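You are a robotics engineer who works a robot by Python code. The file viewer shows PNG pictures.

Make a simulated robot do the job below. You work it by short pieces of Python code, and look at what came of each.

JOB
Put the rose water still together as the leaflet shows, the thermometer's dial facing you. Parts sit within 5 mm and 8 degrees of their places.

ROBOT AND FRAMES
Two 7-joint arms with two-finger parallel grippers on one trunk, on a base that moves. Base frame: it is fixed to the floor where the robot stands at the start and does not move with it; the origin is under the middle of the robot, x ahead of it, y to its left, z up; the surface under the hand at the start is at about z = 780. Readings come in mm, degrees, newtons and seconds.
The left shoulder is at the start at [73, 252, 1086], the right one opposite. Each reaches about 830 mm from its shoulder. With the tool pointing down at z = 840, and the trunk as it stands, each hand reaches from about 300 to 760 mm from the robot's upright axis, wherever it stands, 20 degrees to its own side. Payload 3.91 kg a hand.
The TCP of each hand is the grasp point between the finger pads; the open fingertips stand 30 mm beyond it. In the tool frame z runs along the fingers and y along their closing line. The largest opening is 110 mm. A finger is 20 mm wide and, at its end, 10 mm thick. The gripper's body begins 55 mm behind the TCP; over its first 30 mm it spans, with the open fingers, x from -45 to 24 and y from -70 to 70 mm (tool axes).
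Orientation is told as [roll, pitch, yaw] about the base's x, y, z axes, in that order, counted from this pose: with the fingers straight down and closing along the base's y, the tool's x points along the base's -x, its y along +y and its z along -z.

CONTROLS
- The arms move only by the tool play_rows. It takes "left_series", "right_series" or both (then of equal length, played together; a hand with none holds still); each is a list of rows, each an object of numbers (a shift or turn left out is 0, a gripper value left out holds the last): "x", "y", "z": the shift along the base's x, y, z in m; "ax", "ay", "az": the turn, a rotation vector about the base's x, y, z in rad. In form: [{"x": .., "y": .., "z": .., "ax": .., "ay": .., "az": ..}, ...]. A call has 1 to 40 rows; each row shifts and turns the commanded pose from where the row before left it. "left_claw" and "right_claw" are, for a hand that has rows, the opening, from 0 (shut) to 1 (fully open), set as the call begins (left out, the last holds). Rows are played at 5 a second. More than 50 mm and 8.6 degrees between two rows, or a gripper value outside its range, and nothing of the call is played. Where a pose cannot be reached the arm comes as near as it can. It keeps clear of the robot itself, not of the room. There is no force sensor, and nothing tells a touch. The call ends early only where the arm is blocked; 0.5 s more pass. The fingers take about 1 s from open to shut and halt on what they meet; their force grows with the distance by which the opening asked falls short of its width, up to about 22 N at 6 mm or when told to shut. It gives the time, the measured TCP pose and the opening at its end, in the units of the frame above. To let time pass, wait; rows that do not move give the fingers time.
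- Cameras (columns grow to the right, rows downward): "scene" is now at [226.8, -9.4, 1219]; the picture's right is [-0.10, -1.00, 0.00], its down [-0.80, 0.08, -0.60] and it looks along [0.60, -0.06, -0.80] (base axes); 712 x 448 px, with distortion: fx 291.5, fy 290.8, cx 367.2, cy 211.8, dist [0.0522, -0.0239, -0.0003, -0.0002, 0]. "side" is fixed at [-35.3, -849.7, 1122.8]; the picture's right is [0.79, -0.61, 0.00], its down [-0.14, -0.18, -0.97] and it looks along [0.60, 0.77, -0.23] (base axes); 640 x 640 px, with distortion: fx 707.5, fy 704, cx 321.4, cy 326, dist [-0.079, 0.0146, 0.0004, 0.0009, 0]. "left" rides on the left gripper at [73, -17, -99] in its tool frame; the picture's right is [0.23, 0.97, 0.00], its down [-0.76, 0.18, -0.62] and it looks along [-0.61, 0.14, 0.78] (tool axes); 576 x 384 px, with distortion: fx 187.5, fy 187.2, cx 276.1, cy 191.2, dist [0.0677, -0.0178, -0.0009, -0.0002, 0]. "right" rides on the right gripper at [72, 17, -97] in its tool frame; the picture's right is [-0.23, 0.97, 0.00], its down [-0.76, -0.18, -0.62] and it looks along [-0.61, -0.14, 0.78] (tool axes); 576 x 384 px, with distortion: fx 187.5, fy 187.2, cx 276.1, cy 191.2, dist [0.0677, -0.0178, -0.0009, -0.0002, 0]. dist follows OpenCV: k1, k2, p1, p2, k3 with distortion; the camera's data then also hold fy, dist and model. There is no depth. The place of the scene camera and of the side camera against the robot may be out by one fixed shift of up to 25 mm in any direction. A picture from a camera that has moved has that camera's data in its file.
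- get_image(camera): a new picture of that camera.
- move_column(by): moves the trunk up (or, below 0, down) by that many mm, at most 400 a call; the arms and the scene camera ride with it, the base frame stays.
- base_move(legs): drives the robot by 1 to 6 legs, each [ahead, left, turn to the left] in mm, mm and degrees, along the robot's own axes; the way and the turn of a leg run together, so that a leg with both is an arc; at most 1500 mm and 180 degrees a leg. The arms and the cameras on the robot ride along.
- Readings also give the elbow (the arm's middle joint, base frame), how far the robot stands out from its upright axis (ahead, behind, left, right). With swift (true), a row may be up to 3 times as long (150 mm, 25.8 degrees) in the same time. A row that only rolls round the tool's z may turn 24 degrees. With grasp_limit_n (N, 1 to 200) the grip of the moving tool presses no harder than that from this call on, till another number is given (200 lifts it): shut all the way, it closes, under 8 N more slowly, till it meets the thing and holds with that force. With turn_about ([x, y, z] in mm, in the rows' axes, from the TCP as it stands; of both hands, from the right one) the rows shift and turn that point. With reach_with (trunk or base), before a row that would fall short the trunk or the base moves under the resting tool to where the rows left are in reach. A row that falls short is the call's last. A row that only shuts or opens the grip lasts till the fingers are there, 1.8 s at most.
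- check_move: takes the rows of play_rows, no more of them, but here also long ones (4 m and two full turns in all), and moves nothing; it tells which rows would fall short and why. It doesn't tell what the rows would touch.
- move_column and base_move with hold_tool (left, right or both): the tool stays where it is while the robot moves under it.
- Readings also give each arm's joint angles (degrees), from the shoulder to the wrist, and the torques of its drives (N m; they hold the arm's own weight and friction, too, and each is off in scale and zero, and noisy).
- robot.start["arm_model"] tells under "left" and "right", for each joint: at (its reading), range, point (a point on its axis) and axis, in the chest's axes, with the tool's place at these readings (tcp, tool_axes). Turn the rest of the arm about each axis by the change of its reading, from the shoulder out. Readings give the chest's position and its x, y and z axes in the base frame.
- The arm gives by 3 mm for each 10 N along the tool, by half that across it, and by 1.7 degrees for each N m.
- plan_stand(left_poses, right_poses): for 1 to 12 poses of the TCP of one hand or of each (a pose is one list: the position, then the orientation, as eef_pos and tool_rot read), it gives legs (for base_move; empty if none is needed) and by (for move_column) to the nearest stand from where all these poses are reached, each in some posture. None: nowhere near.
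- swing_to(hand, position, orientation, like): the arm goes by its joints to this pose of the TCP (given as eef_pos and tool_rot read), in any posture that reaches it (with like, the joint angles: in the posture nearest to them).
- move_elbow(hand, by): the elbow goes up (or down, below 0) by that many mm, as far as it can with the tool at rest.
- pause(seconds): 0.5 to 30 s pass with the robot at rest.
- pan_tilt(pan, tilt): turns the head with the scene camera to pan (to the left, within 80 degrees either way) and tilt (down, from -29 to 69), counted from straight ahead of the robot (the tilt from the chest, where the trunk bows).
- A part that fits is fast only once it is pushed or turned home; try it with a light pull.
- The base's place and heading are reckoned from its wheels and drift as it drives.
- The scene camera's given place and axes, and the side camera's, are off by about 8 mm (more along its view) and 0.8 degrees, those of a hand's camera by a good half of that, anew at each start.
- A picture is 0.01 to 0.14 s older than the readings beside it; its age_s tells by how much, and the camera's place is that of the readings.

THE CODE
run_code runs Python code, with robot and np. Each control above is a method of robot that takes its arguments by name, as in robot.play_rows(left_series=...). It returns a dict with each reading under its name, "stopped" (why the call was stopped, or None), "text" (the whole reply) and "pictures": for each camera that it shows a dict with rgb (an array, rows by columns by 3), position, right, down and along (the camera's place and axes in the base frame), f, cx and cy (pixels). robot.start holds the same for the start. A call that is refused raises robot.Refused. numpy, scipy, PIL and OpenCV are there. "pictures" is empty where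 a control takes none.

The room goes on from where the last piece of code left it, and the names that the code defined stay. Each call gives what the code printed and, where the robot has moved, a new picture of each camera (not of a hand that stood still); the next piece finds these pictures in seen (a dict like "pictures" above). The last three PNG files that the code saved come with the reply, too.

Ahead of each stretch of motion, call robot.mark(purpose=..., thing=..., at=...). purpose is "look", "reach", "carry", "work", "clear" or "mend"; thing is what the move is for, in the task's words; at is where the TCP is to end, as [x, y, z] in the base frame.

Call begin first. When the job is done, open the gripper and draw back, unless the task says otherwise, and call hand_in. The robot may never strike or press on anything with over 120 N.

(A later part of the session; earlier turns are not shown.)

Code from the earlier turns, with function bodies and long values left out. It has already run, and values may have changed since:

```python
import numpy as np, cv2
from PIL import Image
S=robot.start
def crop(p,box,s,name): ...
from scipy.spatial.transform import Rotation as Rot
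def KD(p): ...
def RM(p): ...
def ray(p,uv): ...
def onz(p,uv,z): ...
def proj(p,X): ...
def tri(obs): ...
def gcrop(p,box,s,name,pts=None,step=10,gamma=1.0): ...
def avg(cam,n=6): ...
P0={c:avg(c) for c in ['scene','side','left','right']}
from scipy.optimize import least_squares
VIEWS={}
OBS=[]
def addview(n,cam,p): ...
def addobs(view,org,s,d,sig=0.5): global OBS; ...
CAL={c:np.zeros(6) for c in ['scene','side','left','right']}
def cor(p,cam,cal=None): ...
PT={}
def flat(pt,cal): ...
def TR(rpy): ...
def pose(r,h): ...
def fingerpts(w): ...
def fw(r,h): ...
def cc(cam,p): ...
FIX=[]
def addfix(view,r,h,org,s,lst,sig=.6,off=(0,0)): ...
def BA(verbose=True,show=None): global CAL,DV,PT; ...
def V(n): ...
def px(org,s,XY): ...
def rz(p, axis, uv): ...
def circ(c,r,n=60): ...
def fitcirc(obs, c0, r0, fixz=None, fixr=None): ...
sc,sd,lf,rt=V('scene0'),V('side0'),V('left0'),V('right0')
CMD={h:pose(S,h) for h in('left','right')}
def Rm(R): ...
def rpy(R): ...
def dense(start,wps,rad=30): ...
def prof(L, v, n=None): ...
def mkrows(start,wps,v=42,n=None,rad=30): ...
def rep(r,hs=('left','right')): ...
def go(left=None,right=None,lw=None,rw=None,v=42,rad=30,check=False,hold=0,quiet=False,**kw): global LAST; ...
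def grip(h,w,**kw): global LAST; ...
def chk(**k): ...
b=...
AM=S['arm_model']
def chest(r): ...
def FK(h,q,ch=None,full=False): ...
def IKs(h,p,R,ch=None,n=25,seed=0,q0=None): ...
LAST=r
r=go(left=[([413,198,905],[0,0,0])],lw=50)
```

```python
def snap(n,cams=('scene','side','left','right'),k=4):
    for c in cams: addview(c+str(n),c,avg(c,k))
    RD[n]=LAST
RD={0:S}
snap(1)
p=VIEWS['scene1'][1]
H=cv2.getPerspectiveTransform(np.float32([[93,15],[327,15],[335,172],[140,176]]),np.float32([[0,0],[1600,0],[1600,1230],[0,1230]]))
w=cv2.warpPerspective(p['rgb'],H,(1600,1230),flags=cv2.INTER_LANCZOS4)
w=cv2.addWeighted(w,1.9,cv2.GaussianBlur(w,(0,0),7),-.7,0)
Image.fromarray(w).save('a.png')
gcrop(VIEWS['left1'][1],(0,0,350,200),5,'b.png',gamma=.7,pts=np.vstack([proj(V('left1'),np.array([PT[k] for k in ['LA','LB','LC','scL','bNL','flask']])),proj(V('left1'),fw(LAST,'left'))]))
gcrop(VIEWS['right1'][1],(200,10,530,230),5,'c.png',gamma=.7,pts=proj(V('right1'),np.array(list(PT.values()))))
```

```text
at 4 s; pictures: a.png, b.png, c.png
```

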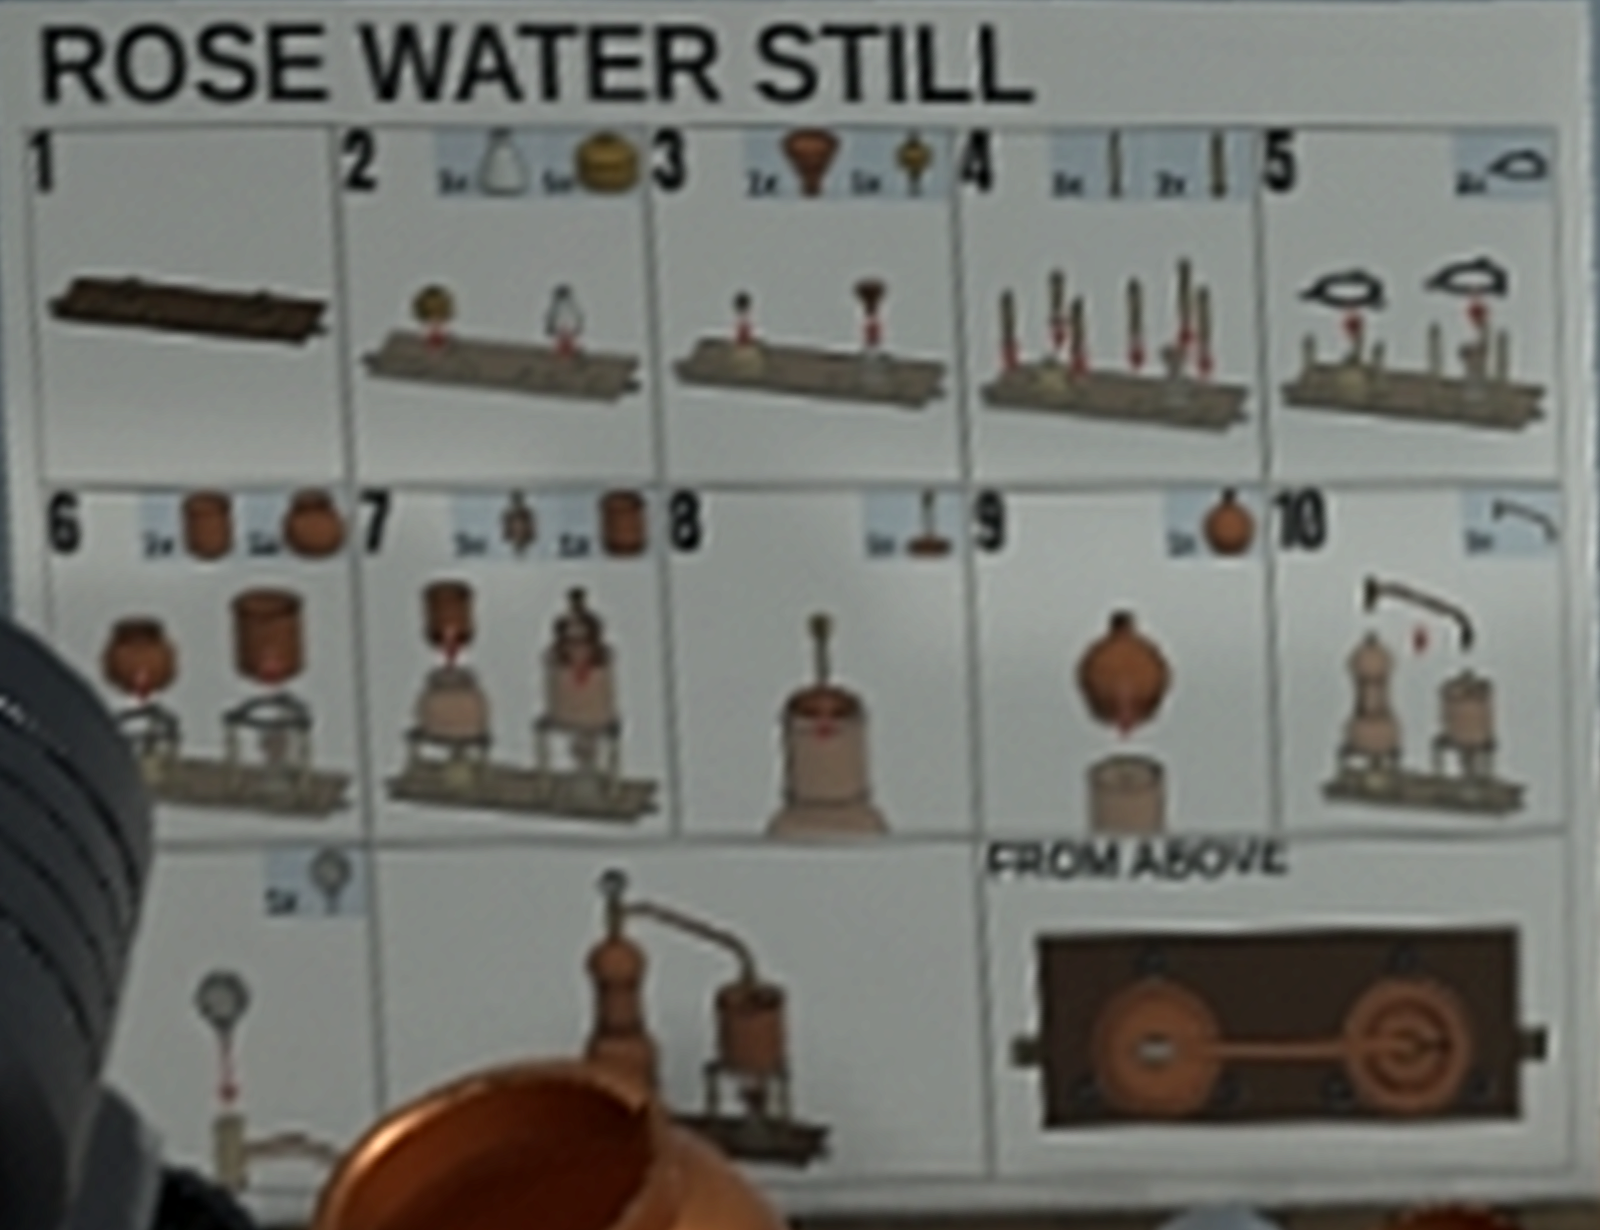

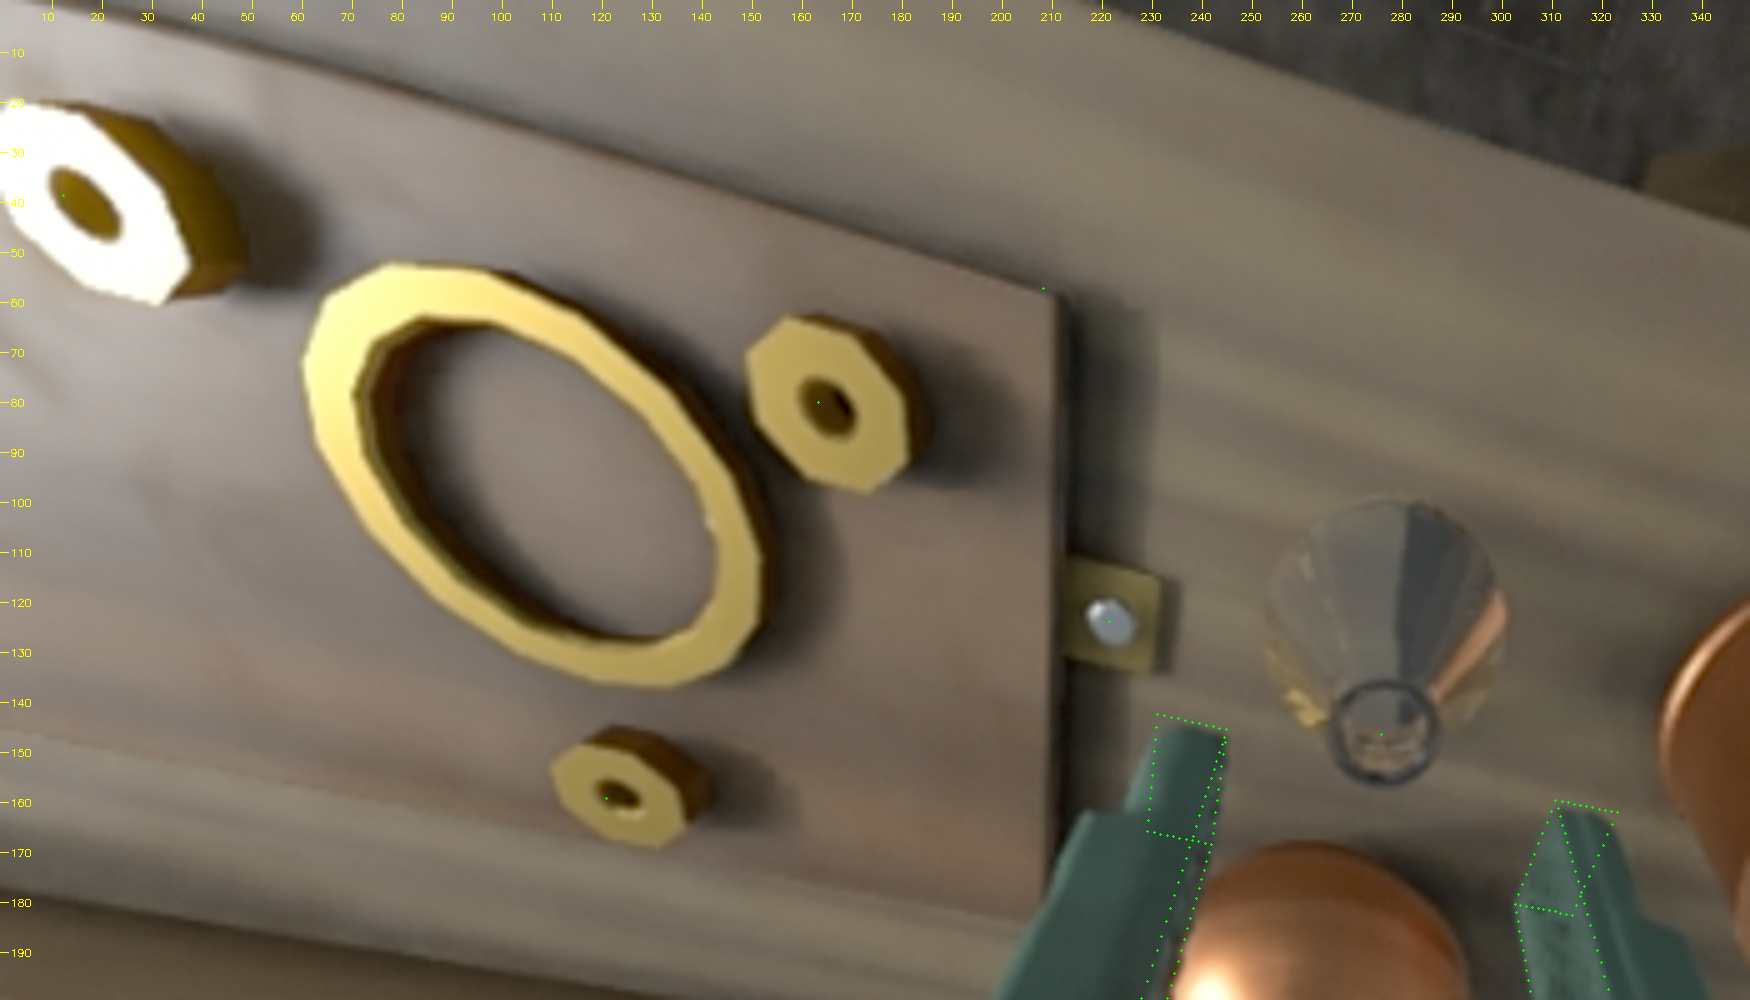

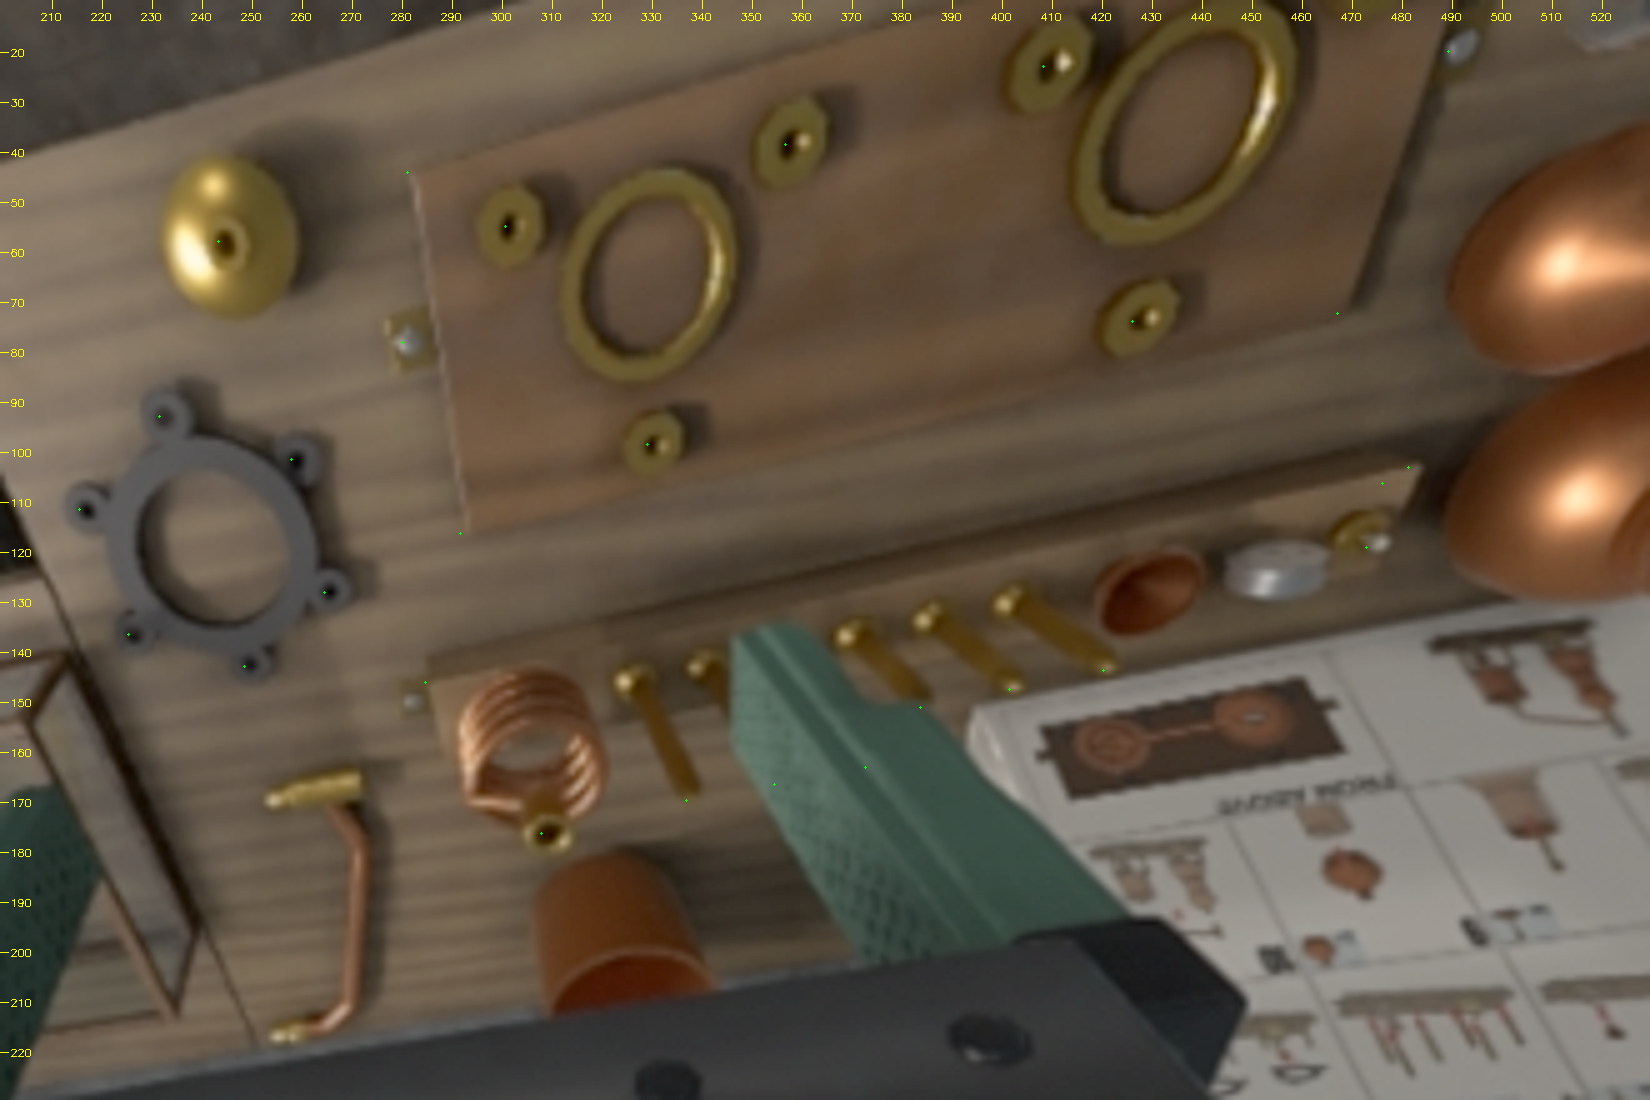

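```python
addobs('left1',(0,0),5,dict(LC=(86,205),LB=(829,407),LA=(618,795),scL=(1111,622),bNL=(1056,296),flask=(1384,733)))
addfix('left1',LAST,'left',(0,0),5,[((10,-1,0),(1226,735)),((10,1,0),(1556,805)),((-10,1,0),(1515,904))])
addobs('right1',(200,10),5,dict(RC=(512,225),RB=(794,143),RA=(655,443),LC=(1053,65),LA=(1143,319),scR=(408,342),scL=(1461,46),bNR=(414,174),bFR=(467,531),bFL=(1349,311),burner=(225,243),e3=(166,415),e2=(297,460),e1=(331,591),e6=(251,664),e5=(134,634),e4=(87,509),coil=(548,832),wick=(1382,542),rNL=(1423,466),rNR=(431,682)))
addobs('right1',(200,10),5,dict(l3=(693,795),s1=(1114,669),s2=(1018,688)),.8)
OBS=[o for o in OBS if o[1]!='scRL']
BA()
q0=np.array(LAST['right_joint angles'])
for like in ([84,79,-65,132,77,-86,52],[60,85,-45,125,85,-85,45]):
    sol=IKs('right',np.array([365,-351,900.]),[0,0,0],n=1,q0=np.array(like,float)); print(sol)
q1=np.array([84,79,-65,128,77,-86,52.])
for t in np.linspace(0,1,9):
    p,R=FK('right',q0+t*(q1-q0)); print(p,rpy(R))
```

```text
scene0 rms 0.33 [('bFL', array([-0.4,  1.2]))] 
   fix scene0 [[0.5, -1.2], [-0.3, 0.2], [-2.0, 0.2], [2.7, -0.6]]
side0 rms 0.29 [] 
   fix side0 [[0.3, 0.1], [-0.5, 0.1], [0.3, -0.6], [0.3, -0.5], [-0.5, -0.4]]
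left0 rms 0.35 [('rNL', array([0.1, 1.2]))] 
   fix left0 [[0.2, 0.5], [0.5, -0.2], [-1.5, -0.5], [-0.7, 0.2]]
right0 rms 0.35 [] 
   fix right0 [[-0.8, -0.8], [-0.7, 0.5], [0.7, 0.2], [1.4, -0.8]]
left1 rms 0.24 [] 
   fix left1 [[0.6, -0.5], [-0.1, -0.5], [0.1, 0.3]]
right1 rms 0.20 [] 
scene [ 6.63 17.04 19.52 -0.91  0.83 -0.82] [1.25 0.91 0.56 0.17 0.17 0.11]
side [-5.42 17.43  5.06 -0.51 -0.29  0.12] [1.51 1.65 2.09 0.13 0.13 0.14]
left [ 1.07  1.37 -1.12  0.11 -0.5  -0.13] [0.43 0.49 0.59 0.16 0.13 0.12]
right [  1.63   0.19 -10.89  -0.    -0.33   0.25] [0.57 0.63 0.76 0.15 0.15 0.09]
LA [490.3  29.1 801.8] [0.7 0.5 0.7]
LB [392.8  88.2 801.8] [0.6 0.4 0.7]
LC [391.4 -25.5 801.8] [0.6 0.5 0.7]
RA [ 486.9 -179.2  801.8] [0.8 0.6 0.7]
RB [ 389.8 -120.8  801.8] [0.7 0.5 0.7]
RC [ 388.  -234.   801.8] [0.8 0.6 0.7]
bFL [513.9 123.4 789.2] [1.  0.7 0.8]
bFR [ 509.5 -274.   789.1] [1.  0.8 0.8]
bNL [367.4 124.9 789.1] [0.6 0.5 0.8]
bNR [ 361.9 -270.4  789.1] [0.9 0.7 0.8]
burner [ 364.2 -351.2  820.2] [0.9 0.7 0.8]
coil [ 598.1 -263.4  946.2] [1.1 0.8 1. ]
e1 [ 521.5 -351.7  791.5] [1.1 0.9 1. ]
e2 [ 455.6 -350.9  785.8] [1.  0.8 1. ]
e3 [ 422.  -406.4  791.5] [1.1 0.9 0.9]
e4 [ 454.  -464.6  785.4] [1.2 1.  1. ]
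e5 [ 519.8 -465.5  791.1] [1.2 1.1 1. ]
e6 [ 554.5 -409.5  785.2] [1.3 1.  1.1]
flask [413.  198.3 841.6] [0.7 0.6 1.2]
l1 [ 601.4 -122.5  939.9] [1.1 0.9 0.7]
l2 [ 600.7 -160.   939.9] [1.1 0.9 0.7]
l3 [ 599.8 -197.5  939.9] [1.  0.8 0.7]
onion [506.8 198.5 873.4] [1.3 1.1 1.5]
rNL [581.3 155.9 817.5] [1.2 1.2 1. ]
rNR [ 573.5 -307.4  817.5] [1.1 1.  1. ]
s1 [603.1  -9.1 900. ] [1.2 1.  0.9]
s2 [602.8 -46.7 900. ] [1.2 1.  0.9]
s3 [602.6 -83.5 900. ] [1.5 1.2 0.9]
scL [426.8 136.4 784.3] [0.7 0.5 1.1]
scR [ 420.5 -285.7  783.8] [1.1 0.9 1.8]
wick [606.2 136.3 835.3] [1.5 1.2 1.6]
[(array([ 92.6,  77.2, -82.2, 128.4,  78.5, -82.9,  51.5]), np.float64(15.646414750883906), array([ 152.7, -570.8, 1133.8]))]
[(array([ 83.5,  76.8, -72.1, 128.4,  77.6, -85.1,  51.1]), np.float64(15.645486017603247), array([ 150.1, -570.2, 1122.5]))]
[ 424.2 -300.2 1196.1] [ 0.1 -0.1  0. ]
[ 409.8 -379.5 1185.1] [-1.7 -3.1 -9.3]
[ 388.7 -439.8 1158.9] [ -1.8  -4.5 -16.5]
[ 369.6 -477.  1119.7] [ -0.9  -4.5 -21.1]
[ 358.3 -490.2 1073.6] [  0.2  -3.8 -22.8]
[ 357.1 -481.3 1027.6] [  1.2  -3.1 -21.7]
[ 364.9 -454.6  988.2] [  1.7  -3.3 -17.8]
[ 378.1 -415.6  959.1] [  1.3  -4.7 -11.8]
[ 392.7 -370.5  941.4] [-0.6 -7.3 -4. ]
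at 4 s; pictures: none, as the robot has not moved
```

```python
robot.mark(purpose='reach',thing='burner',at=[364,-351,824])
r=robot.swing_to(hand='right',position=[364,-351,885],orientation=[0,0,0],like=[90,77,-78,128,78,-84,51]); LAST=r
CMD['right']=(np.array([364,-351,885.]),TR([0,0,0])); rep(r)
snap(2,('right','side'))
gcrop(VIEWS['right2'][1],(200,0,576,220),4.5,'a.png',gamma=.7,pts=np.vstack([proj(V('right2'),np.array(list(PT.values()))),proj(V('right2'),circ(np.r_[PT['burner'][:2],804],27.8))]))
```

```text
left pos [412.9 197.5 906.1] rot [0.  0.  0.1] w 50.6 | err [-0.1 -0.5  1.1] [-0.   0.   0.1] | q [ 99.  48. -87. 121.  78. -88.  72.]
right pos [ 364.7 -350.4  885.4] rot [-0.2  0.1  0. ] w 109.9 | err [0.7 0.6 0.4] [-0.2  0.1  0. ] | q [ 83.  76. -76. 127.  76. -83.  51.]
at 8 s; pictures: scene, right, side, a.png
```

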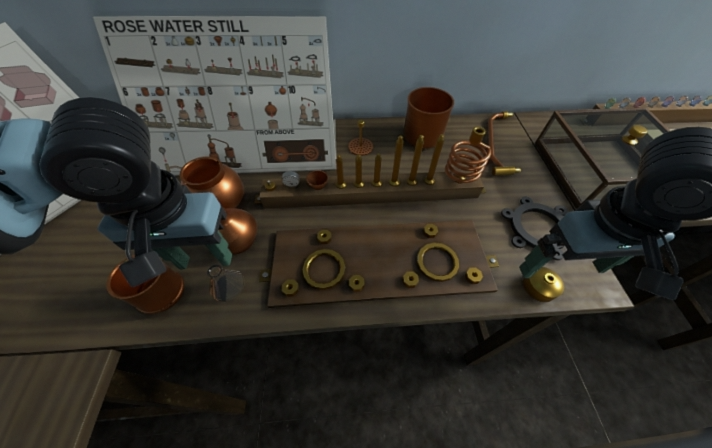

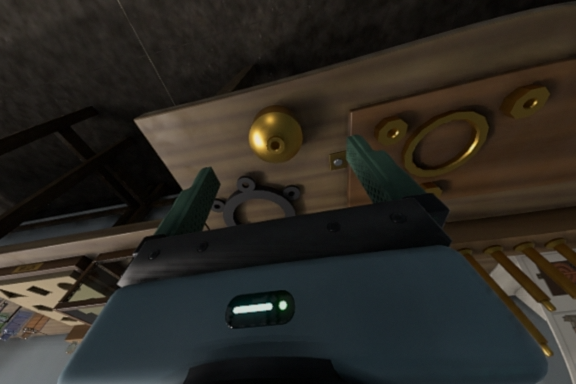

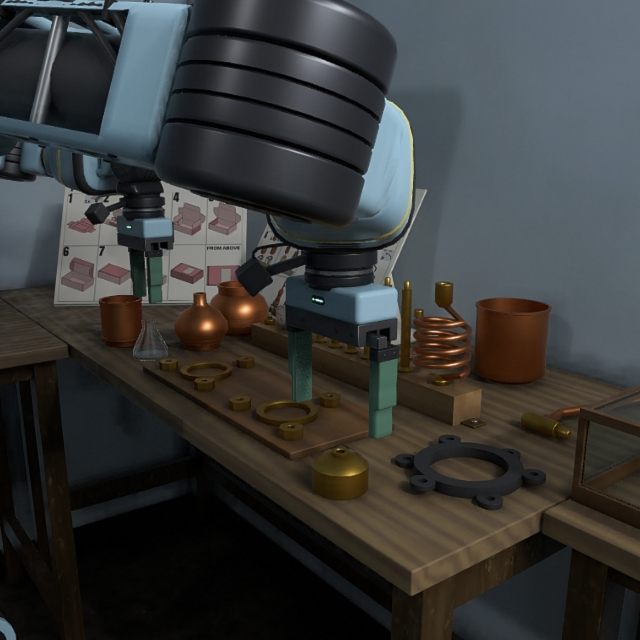

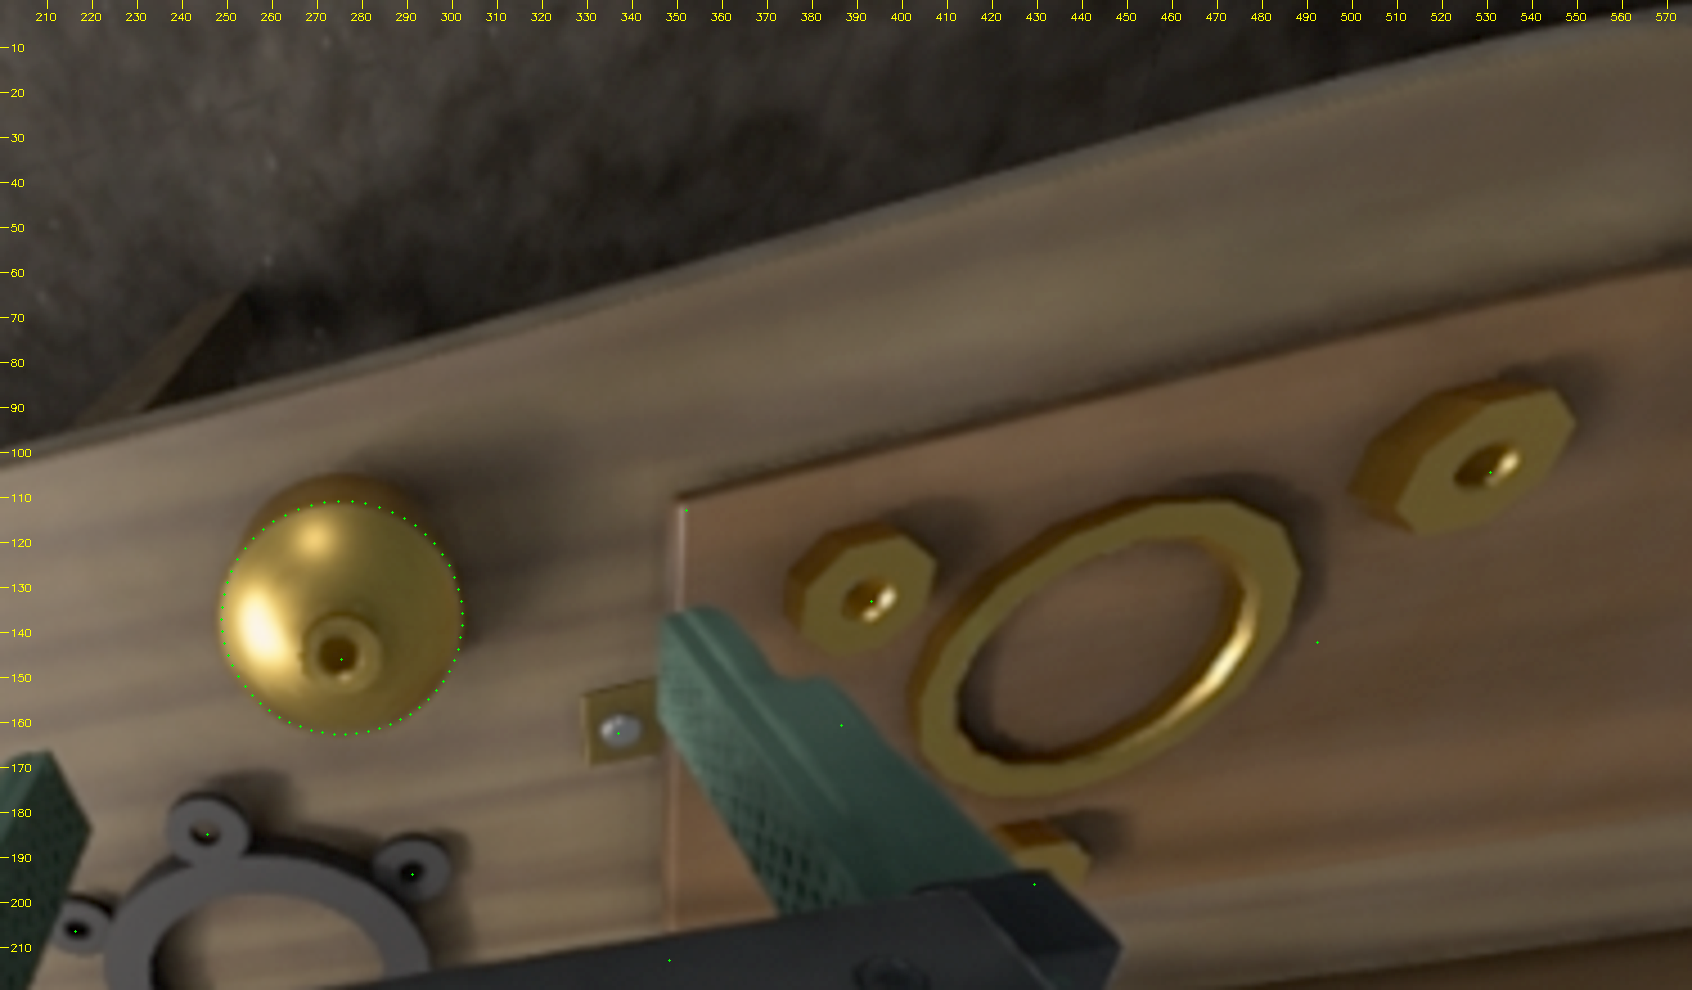

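```python
addobs('right2',(200,0),4.5,dict(RC=(869,600),RB=(1486,465),scR=(620,731),bNR=(681,507),burner=(339,657),e3=(206,832),e2=(412,871),e4=(78,929)))
BA(False)
B=PT['burner'];F=PT['flask'];print(B,F)
robot.mark(purpose='reach',thing='burner and glass flask',at=[float(B[0]),float(B[1]),822])
go(right=[([B[0],B[1],822],[0,0,0])],left=[([F[0],F[1],856],[0,0,0])],rw=76,lw=40,v=22)
r=robot.play_rows(left_series=[dict(x=0.)],right_series=[dict(x=0.)],left_claw=0,right_claw=0,grasp_limit_n=16); LAST=r; rep(r)
```

```text
[ 363.9 -351.7  819.8] [413.1 198.4 841.3]
left pos [412.6 197.9 857.1] rot [0. 0. 0.] w 40.2 | err [-0.5 -0.5  1.1] [0. 0. 0.] | q [ 94.  48. -89. 118.  72. -84.  71.]
right pos [ 365.  -351.4  820.7] rot [-0.1  0.1  0. ] w 75.7 | err [ 1.1  0.3 -1.3] [-0.1  0.1  0. ] | q [ 76.  73. -79. 122.  68. -76.  51.]
left pos [412.5 199.7 856.1] rot [0. 0. 0.] w 21.6 | err [-0.6  1.3  0.1] [0. 0. 0.] | q [ 94.  48. -89. 118.  72. -84.  71.]
right pos [ 364.9 -351.6  820.8] rot [-0.2  0.1  0. ] w 55.8 | err [ 1.   0.1 -1.2] [-0.2  0.1  0. ] | q [ 76.  73. -79. 122.  68. -76.  51.]
at 11 s; pictures: scene, right, left, side
```

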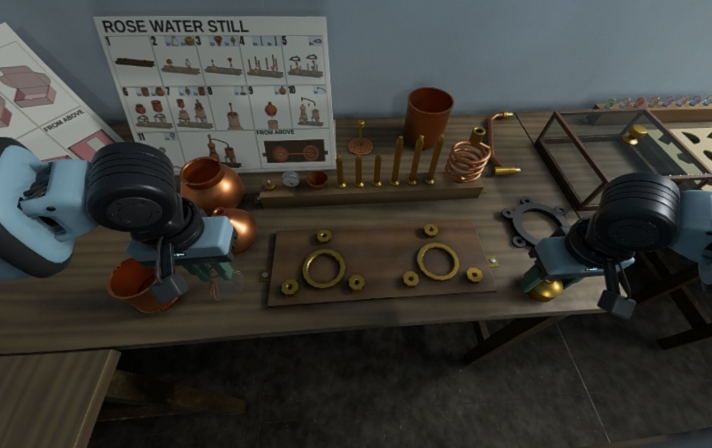

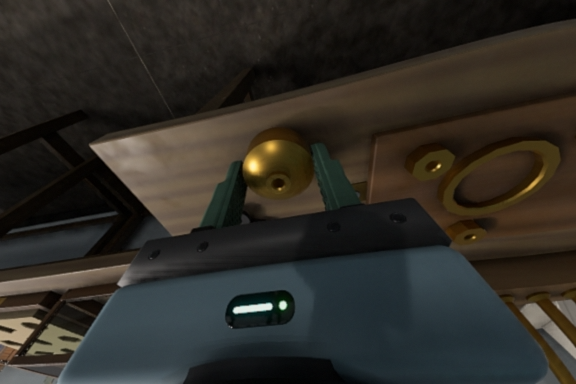

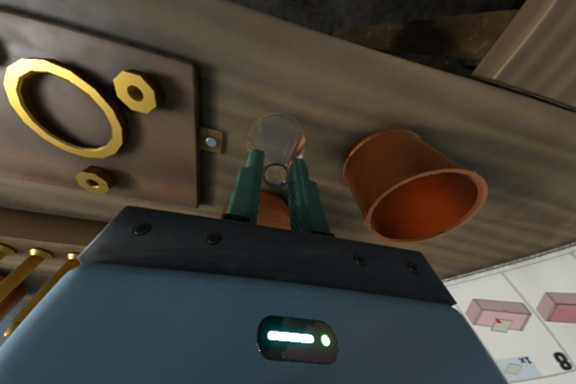

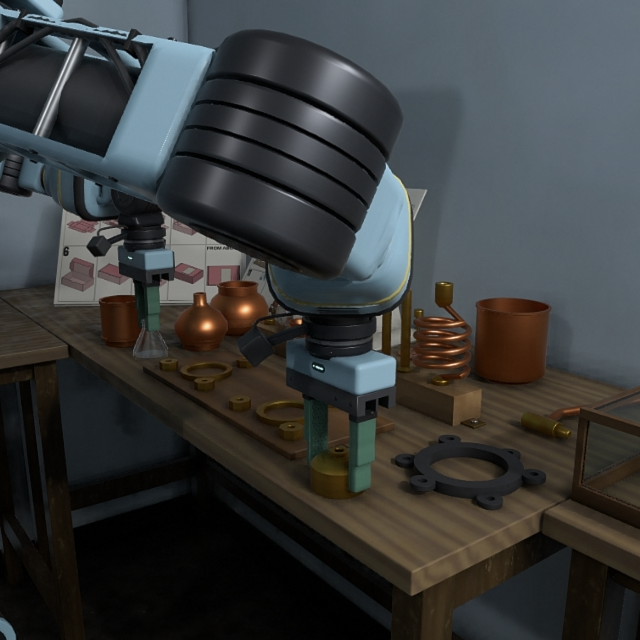

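```python
snap(3,('left','right'))
for n in RD:
    for h in('left','right'):
        if h+str(n) in VIEWS:
            p,R=pose(RD[n],h); q=VIEWS[h+str(n)][1]; print(n,h,(q['position']-p)@R,np.round(np.degrees(Rot.from_matrix(RM(q)@R@(RM(P0[h])@pose(S,h)[1]).T).as_rotvec()),2).tolist())
LCEN=(PT['LA']+PT['LB']+PT['LC'])/3; RCEN=(PT['RA']+PT['RB']+PT['RC'])/3; print(LCEN,RCEN)
Lw=[([413,198,905],),([RCEN[0],RCEN[1],905],),([RCEN[0],RCEN[1],885],)]
Rw=[([364,-352,870],),([372,-385,880],)]
t=chk(left=Lw,right=Rw); print(t)
if 'every row' in t:
    robot.mark(purpose='carry',thing='glass flask',at=[float(RCEN[0]),float(RCEN[1]),865])
    go(left=Lw,right=Rw,v=38)
    snap(4,('left','side','scene'))
    gcrop(VIEWS['left4'][1],(130,40,430,230),5.5,'a.png',gamma=.7,pts=np.vstack([proj(V('left4'),np.array(list(PT.values()))),proj(V('left4'),circ(np.r_[RCEN[:2],797],30))]))
```

```text
0 left [ 75.2 -17.1 -98.5] [-0.0, 0.0, -0.0]
0 right [ 70.4  15.3 -97. ] [-0.0, 0.0, 0.0]
1 left [ 73.9 -16.8 -97.2] [0.03, 0.02, 0.03]
1 right [ 72.1  17.  -96.4] [-0.04, -0.13, 0.05]
2 right [ 72.4  15.8 -97.8] [-0.03, -0.17, 0.0]
3 left [ 73.8 -17.  -98.7] [-0.12, 0.02, 0.15]
3 right [ 71.9  16.2 -98.5] [-0.21, -0.13, 0.03]
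[424.8  30.6 801.4] [ 421.4 -178.2  801.4]
13 rows: every row is in reach
left pos [ 420.2 -178.2  885.4] rot [-0.1  0.   0. ] w 21.1 | err [-1.2  0.   0.4] [-0.1  0.   0. ] | q [ 98. -18. -88.  65.  74. -90.  82.]
right pos [ 372.2 -384.5  879.9] rot [-0.2  0.1  0. ] w 55.8 | err [ 0.2  0.5 -0.1] [-0.2  0.1  0. ] | q [ 81.  79. -74. 123.  77. -80.  44.]
at 14 s; pictures: scene, right, left, side, a.png
```

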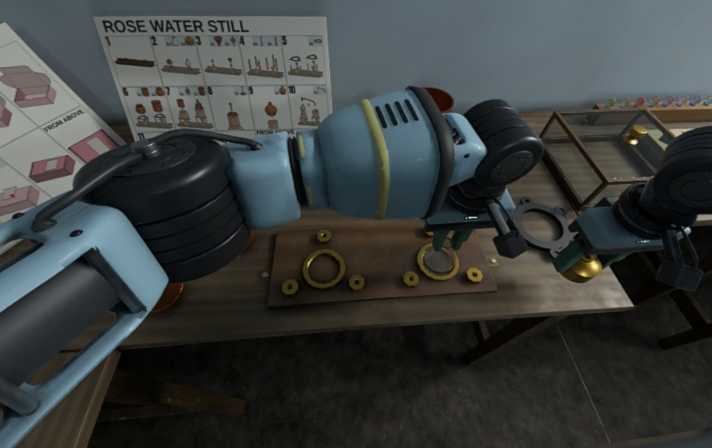

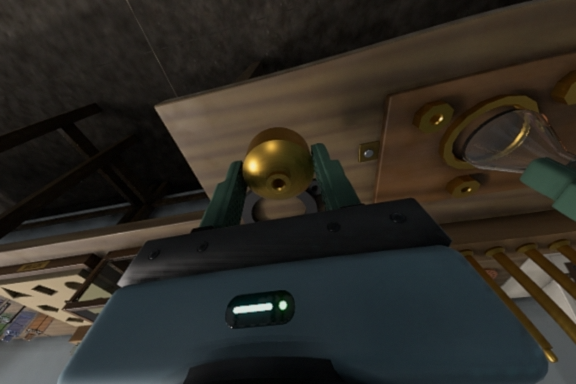

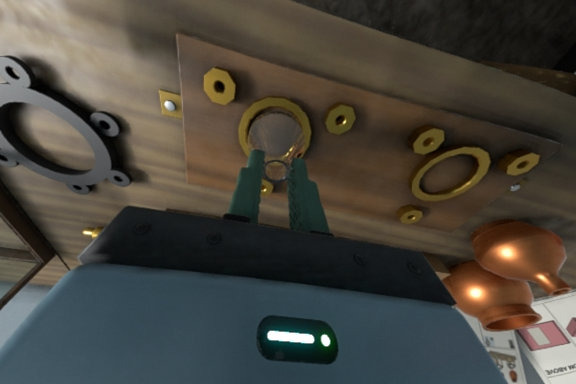

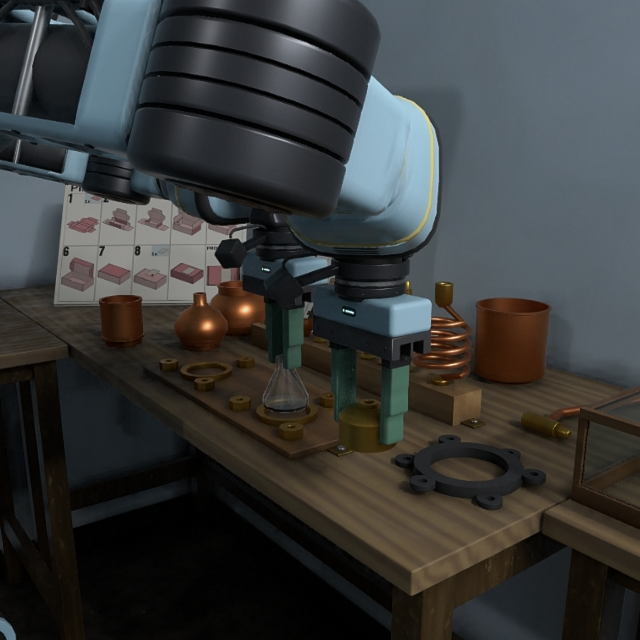

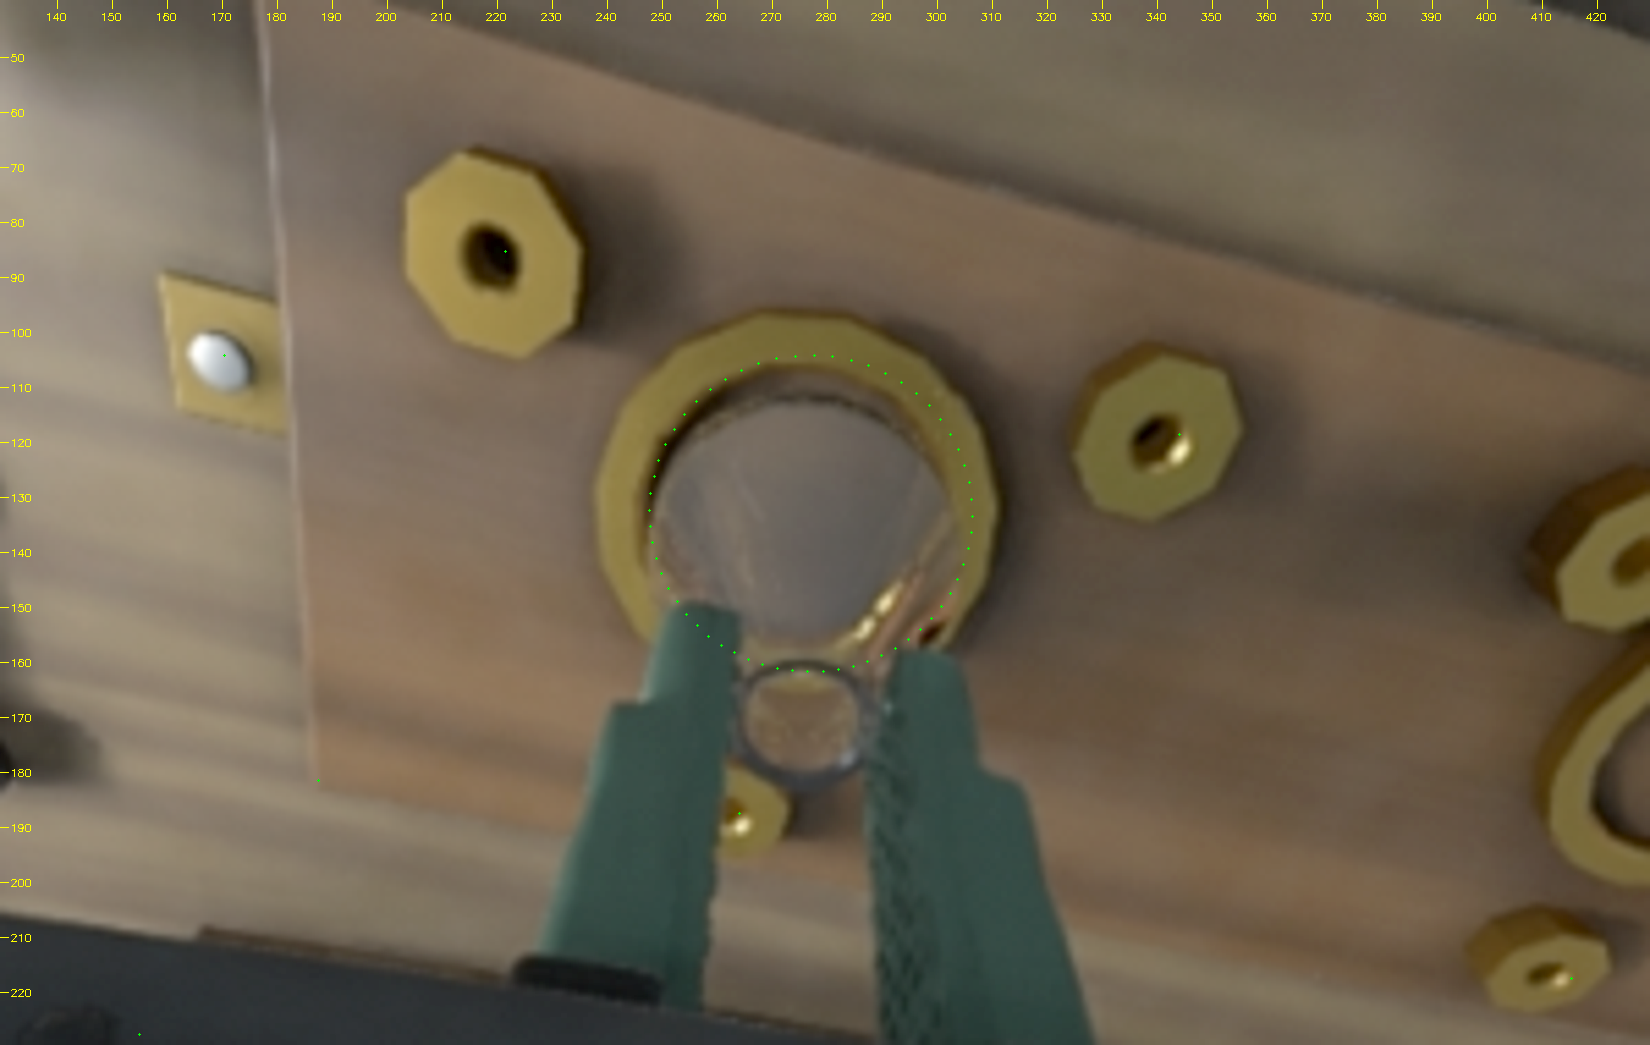

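```python
addobs('left4',(130,40),5.5,dict(RC=(491,258),RB=(1160,442),scR=(220,362),LA=(1549,976),bFR=(319,787)))
MOUNT={}
for h in('left','right'):
    ts=[];Rs=[]
    for n in RD:
        if h+str(n) in VIEWS:
            p,R=pose(RD[n],h); q=VIEWS[h+str(n)][1]; ts.append((q['position']-p)@R); Rs.append(RM(q)@R)
    U,_,Vt=np.linalg.svd(np.mean(Rs,0)); MOUNT[h]=(np.array([73,-17,-99.]) if h=='left' else np.array([72,17,-97.]),U@Vt); print(h,np.mean(ts,0))
def campose(h,p,R,pic):
    q=dict(pic); q['position']=p+R@MOUNT[h][0]; q['right'],q['down'],q['along']=MOUNT[h][1]@R.T; return q
def toolof(h,q):
    R=(MOUNT[h][1].T@RM(q)).T; U,_,Vt=np.linalg.svd(R); R=U@Vt; return q['position']-R@MOUNT[h][0],R
def fuse(h,n):
    q=VIEWS[h+str(n)][1]
    if q.get('fused'): return
    p1,R1=toolof(h,q); p2,R2=pose(RD[n],h); R=Rot.from_matrix([R1,R2]).mean().as_matrix()
    q=campose(h,(p1+p2)/2,R,q); q['fused']=True; q['w']=RD[n][h+'_grip_width']; VIEWS[h+str(n)]=(h,q)
for n in RD:
    for h in('left','right'):
        if h+str(n) in VIEWS: fuse(h,n)
# finger corners are fixed to the tool: keep them in tool-frame views of their own
TOOLV={h:campose(h,np.zeros(3),np.eye(3),P0[h]) for h in('left','right')}
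TF={'left':[],'right':[]}
for v,X,uv,sg in FIX:
    if v[:-1] in TF:
        p,R=pose(RD[int(v[-1])],v[:-1]); TF[v[:-1]].append(((X-p)@R,uv))
FIX=[f for f in FIX if f[0][:-1] not in TF]
def toolfix(pt,cal):
    return np.concatenate([(proj(cor(TOOLV[h],h,cal),np.array([t[0] for t in TF[h]]))-np.array([t[1] for t in TF[h]])).ravel()/.7 for h in TF])
EXTRA=[flat,toolfix]
import inspect
DVS={}
def BA(verbose=True,show=None):
    global CAL,PT
    cams=list(CAL); names=sorted({o[1] for o in OBS})
    names=[n for n in names if sum(o[1]==n for o in OBS)>1]
    for n in names:
        if n not in PT: PT[n]=tri([(V(o[0]),np.array(o[2:4])) for o in OBS if o[1]==n])[0]
    byv={v:[o for o in OBS if o[0]==v and o[1] in names] for v in VIEWS}; fxv={v:[o for o in FIX if o[0]==v] for v in VIEWS}
    vs=[v for v in VIEWS if byv[v] or fxv[v]]
    x0=np.r_[np.concatenate([CAL[c] for c in cams]),np.concatenate([PT[n] for n in names]),np.concatenate([DVS.get(v,np.zeros(6)) for v in vs])]
    nc=6*len(cams); npt=3*len(names)
    def un(x): return {c:x[6*i:6*i+6] for i,c in enumerate(cams)},{n:x[nc+3*i:nc+3*i+3] for i,n in enumerate(names)}
    def f(x,sh=False):
        cal,pt=un(x); r=[]
        for j,v in enumerate(vs):
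            cam,p=VIEWS[v]; dv=x[nc+npt+6*j:nc+npt+6*j+6]
            q=cor(p,cam,{cam:cal[cam]+dv}); os_=byv[v]
            if os_:
                e=proj(q,np.array([pt[o[1]] for o in os_]))-np.array([o[2:4] for o in os_])
                if sh: print(v,'rms %.2f'%np.sqrt((e**2).mean()),[(o[1],ee.round(1)) for o,ee in zip(os_,e) if np.abs(ee).max()>1.0],'shift',dv[:3]@RM(p),np.array2string(dv[3:]@RM(p),precision=2))
                r.append((e/np.array([o[4] for o in os_])[:,None]).ravel())
            if fxv[v]:
                e=proj(q,np.array([o[1] for o in fxv[v]]))-np.array([o[2] for o in fxv[v]])
                r.append((e/np.array([1.5*o[3] for o in fxv[v]])[:,None]).ravel())
            r.append(dv/np.array([.6,.6,.6,.1,.1,.1]))
        for c in cams:
            r.append(cal[c]/(np.array([3,3,5,.4,.4,.4]) if c in('left','right') else np.array([14,14,14,.7,.7,.7])))
        for ex in EXTRA: r.append(np.atleast_1d(ex(pt,cal)))
        return np.concatenate(r)
    s=least_squares(f,x0,loss='soft_l1',f_scale=2,x_scale='jac',ftol=1e-5)
    cal,pt=un(s.x); CAL=cal; PT.update(pt)
    for j,v in enumerate(vs): DVS[v]=s.x[nc+npt+6*j:nc+npt+6*j+6]
    if verbose:
        f(s.x,True); print('fingers',toolfix(pt,cal)*.7)
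        cov=np.linalg.inv(s.jac.T@s.jac); sd=np.sqrt(np.diag(cov))
        for i,c in enumerate(cams): print(c,np.array2string(cal[c],precision=2),np.array2string(sd[6*i:6*i+6],precision=2))
        for i,n in enumerate(names):
            if show is None or n in show: print(n,pt[n],sd[nc+3*i:nc+3*i+3])
def V(n):
    cam,p=VIEWS[n]; return cor(p,cam,{cam:CAL[cam]+DVS.get(n,np.zeros(6))})
def snap(n,cams=('scene','side','left','right'),k=4):
    RD[n]=LAST
    for c in cams:
        addview(c+str(n),c,avg(c,k))
        if c in('left','right'): fuse(c,n)
def truetool(h,n):
    p=VIEWS[h+str(n)][1]; return toolof(h,cor(p,h,{h:DVS.get(h+str(n),np.zeros(6))}))
SOCK=['LA','LB','LC','RA','RB','RC']
BA(show=SOCK+['flask','wick'])
print(truetool('left',4)[0],CMD['left'][0])
a=gcrop(VIEWS['left3'][1],(235,100,320,200),8,None,gamma=.7); b=gcrop(VIEWS['left4'][1],(235,100,320,200),8,None,gamma=.7)
Image.fromarray(np.hstack([a,b])).save('a.png')
gcrop(VIEWS['side4'][1],(240,330,340,440),9,'b.png',gamma=.7,pts=proj(V('side0'),np.vstack([circ([421,-178.5,810],28),circ([421,-178.5,797],30),fw(LAST,'left')])))
```

```text
left [ 74.  -17.2 -98. ]
right [ 71.7  16.1 -97.4]
scene0 rms 0.30 [('bFL', array([-0.5,  1.2]))] shift [-0. -0. -0.] [-0.02  0.02  0.  ]
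side0 rms 0.30 [] shift [-0.  0. -0.] [-0.01  0.01  0.01]
left0 rms 0.36 [('rNL', array([-0. ,  1.2]))] shift [0.  0.1 0.5] [-0.02 -0.01  0.01]
right0 rms 0.31 [] shift [-0.1  0.3  0.5] [ 0.03 -0.04  0.03]
left1 rms 0.18 [] shift [0.3 0.1 0.5] [-0.02 -0.04  0.01]
right1 rms 0.20 [] shift [-0.2 -0.3  0.1] [-0.08  0.05 -0.01]
right2 rms 0.24 [] shift [-0.4  0.1  0.4] [ 0.03  0.01 -0.05]
left4 rms 0.40 [] shift [0.1 0.6 0.6] [ 0.08 -0.03  0.02]
fingers [ 0.5  0.   0.7 -0.7 -1.4 -0.6 -0.6 -0.   0.7 -0.2 -0.6 -0.3 -0.4  0.3 -0.9 -0.4 -0.7  0.9  0.8  0.3  1.5 -0.8]
scene [ 7.9  17.09 19.38 -0.9   0.7  -0.89] [1.39 1.22 0.8  0.19 0.17 0.13]
side [-4.04 19.97  2.88 -0.39 -0.33 -0.02] [1.75 1.86 2.01 0.15 0.15 0.15]
left [ 1.02 -0.68 -1.83 -0.04 -0.33 -0.13] [0.44 0.54 0.57 0.18 0.13 0.11]
right [ 0.61  1.79 -9.88  0.03 -0.32  0.19] [0.52 0.53 0.69 0.15 0.13 0.1 ]
LA [490.9  28.9 800.7] [0.7 0.5 0.7]
LB [392.8  88.  800.7] [0.7 0.5 0.7]
LC [391.6 -26.  800.7] [0.6 0.5 0.7]
RA [ 487.8 -179.7  800.7] [0.7 0.6 0.7]
RB [ 390.2 -121.5  800.7] [0.6 0.5 0.7]
RC [ 388.6 -235.2  800.7] [0.6 0.5 0.7]
flask [413.  198.8 840.6] [0.9 0.7 1.3]
wick [606.8 136.7 834.6] [1.6 1.3 1.5]
[ 420.2 -177.8  885.4] [ 421.4 -178.2  885. ]
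at 14 s; pictures: a.png, b.png
```

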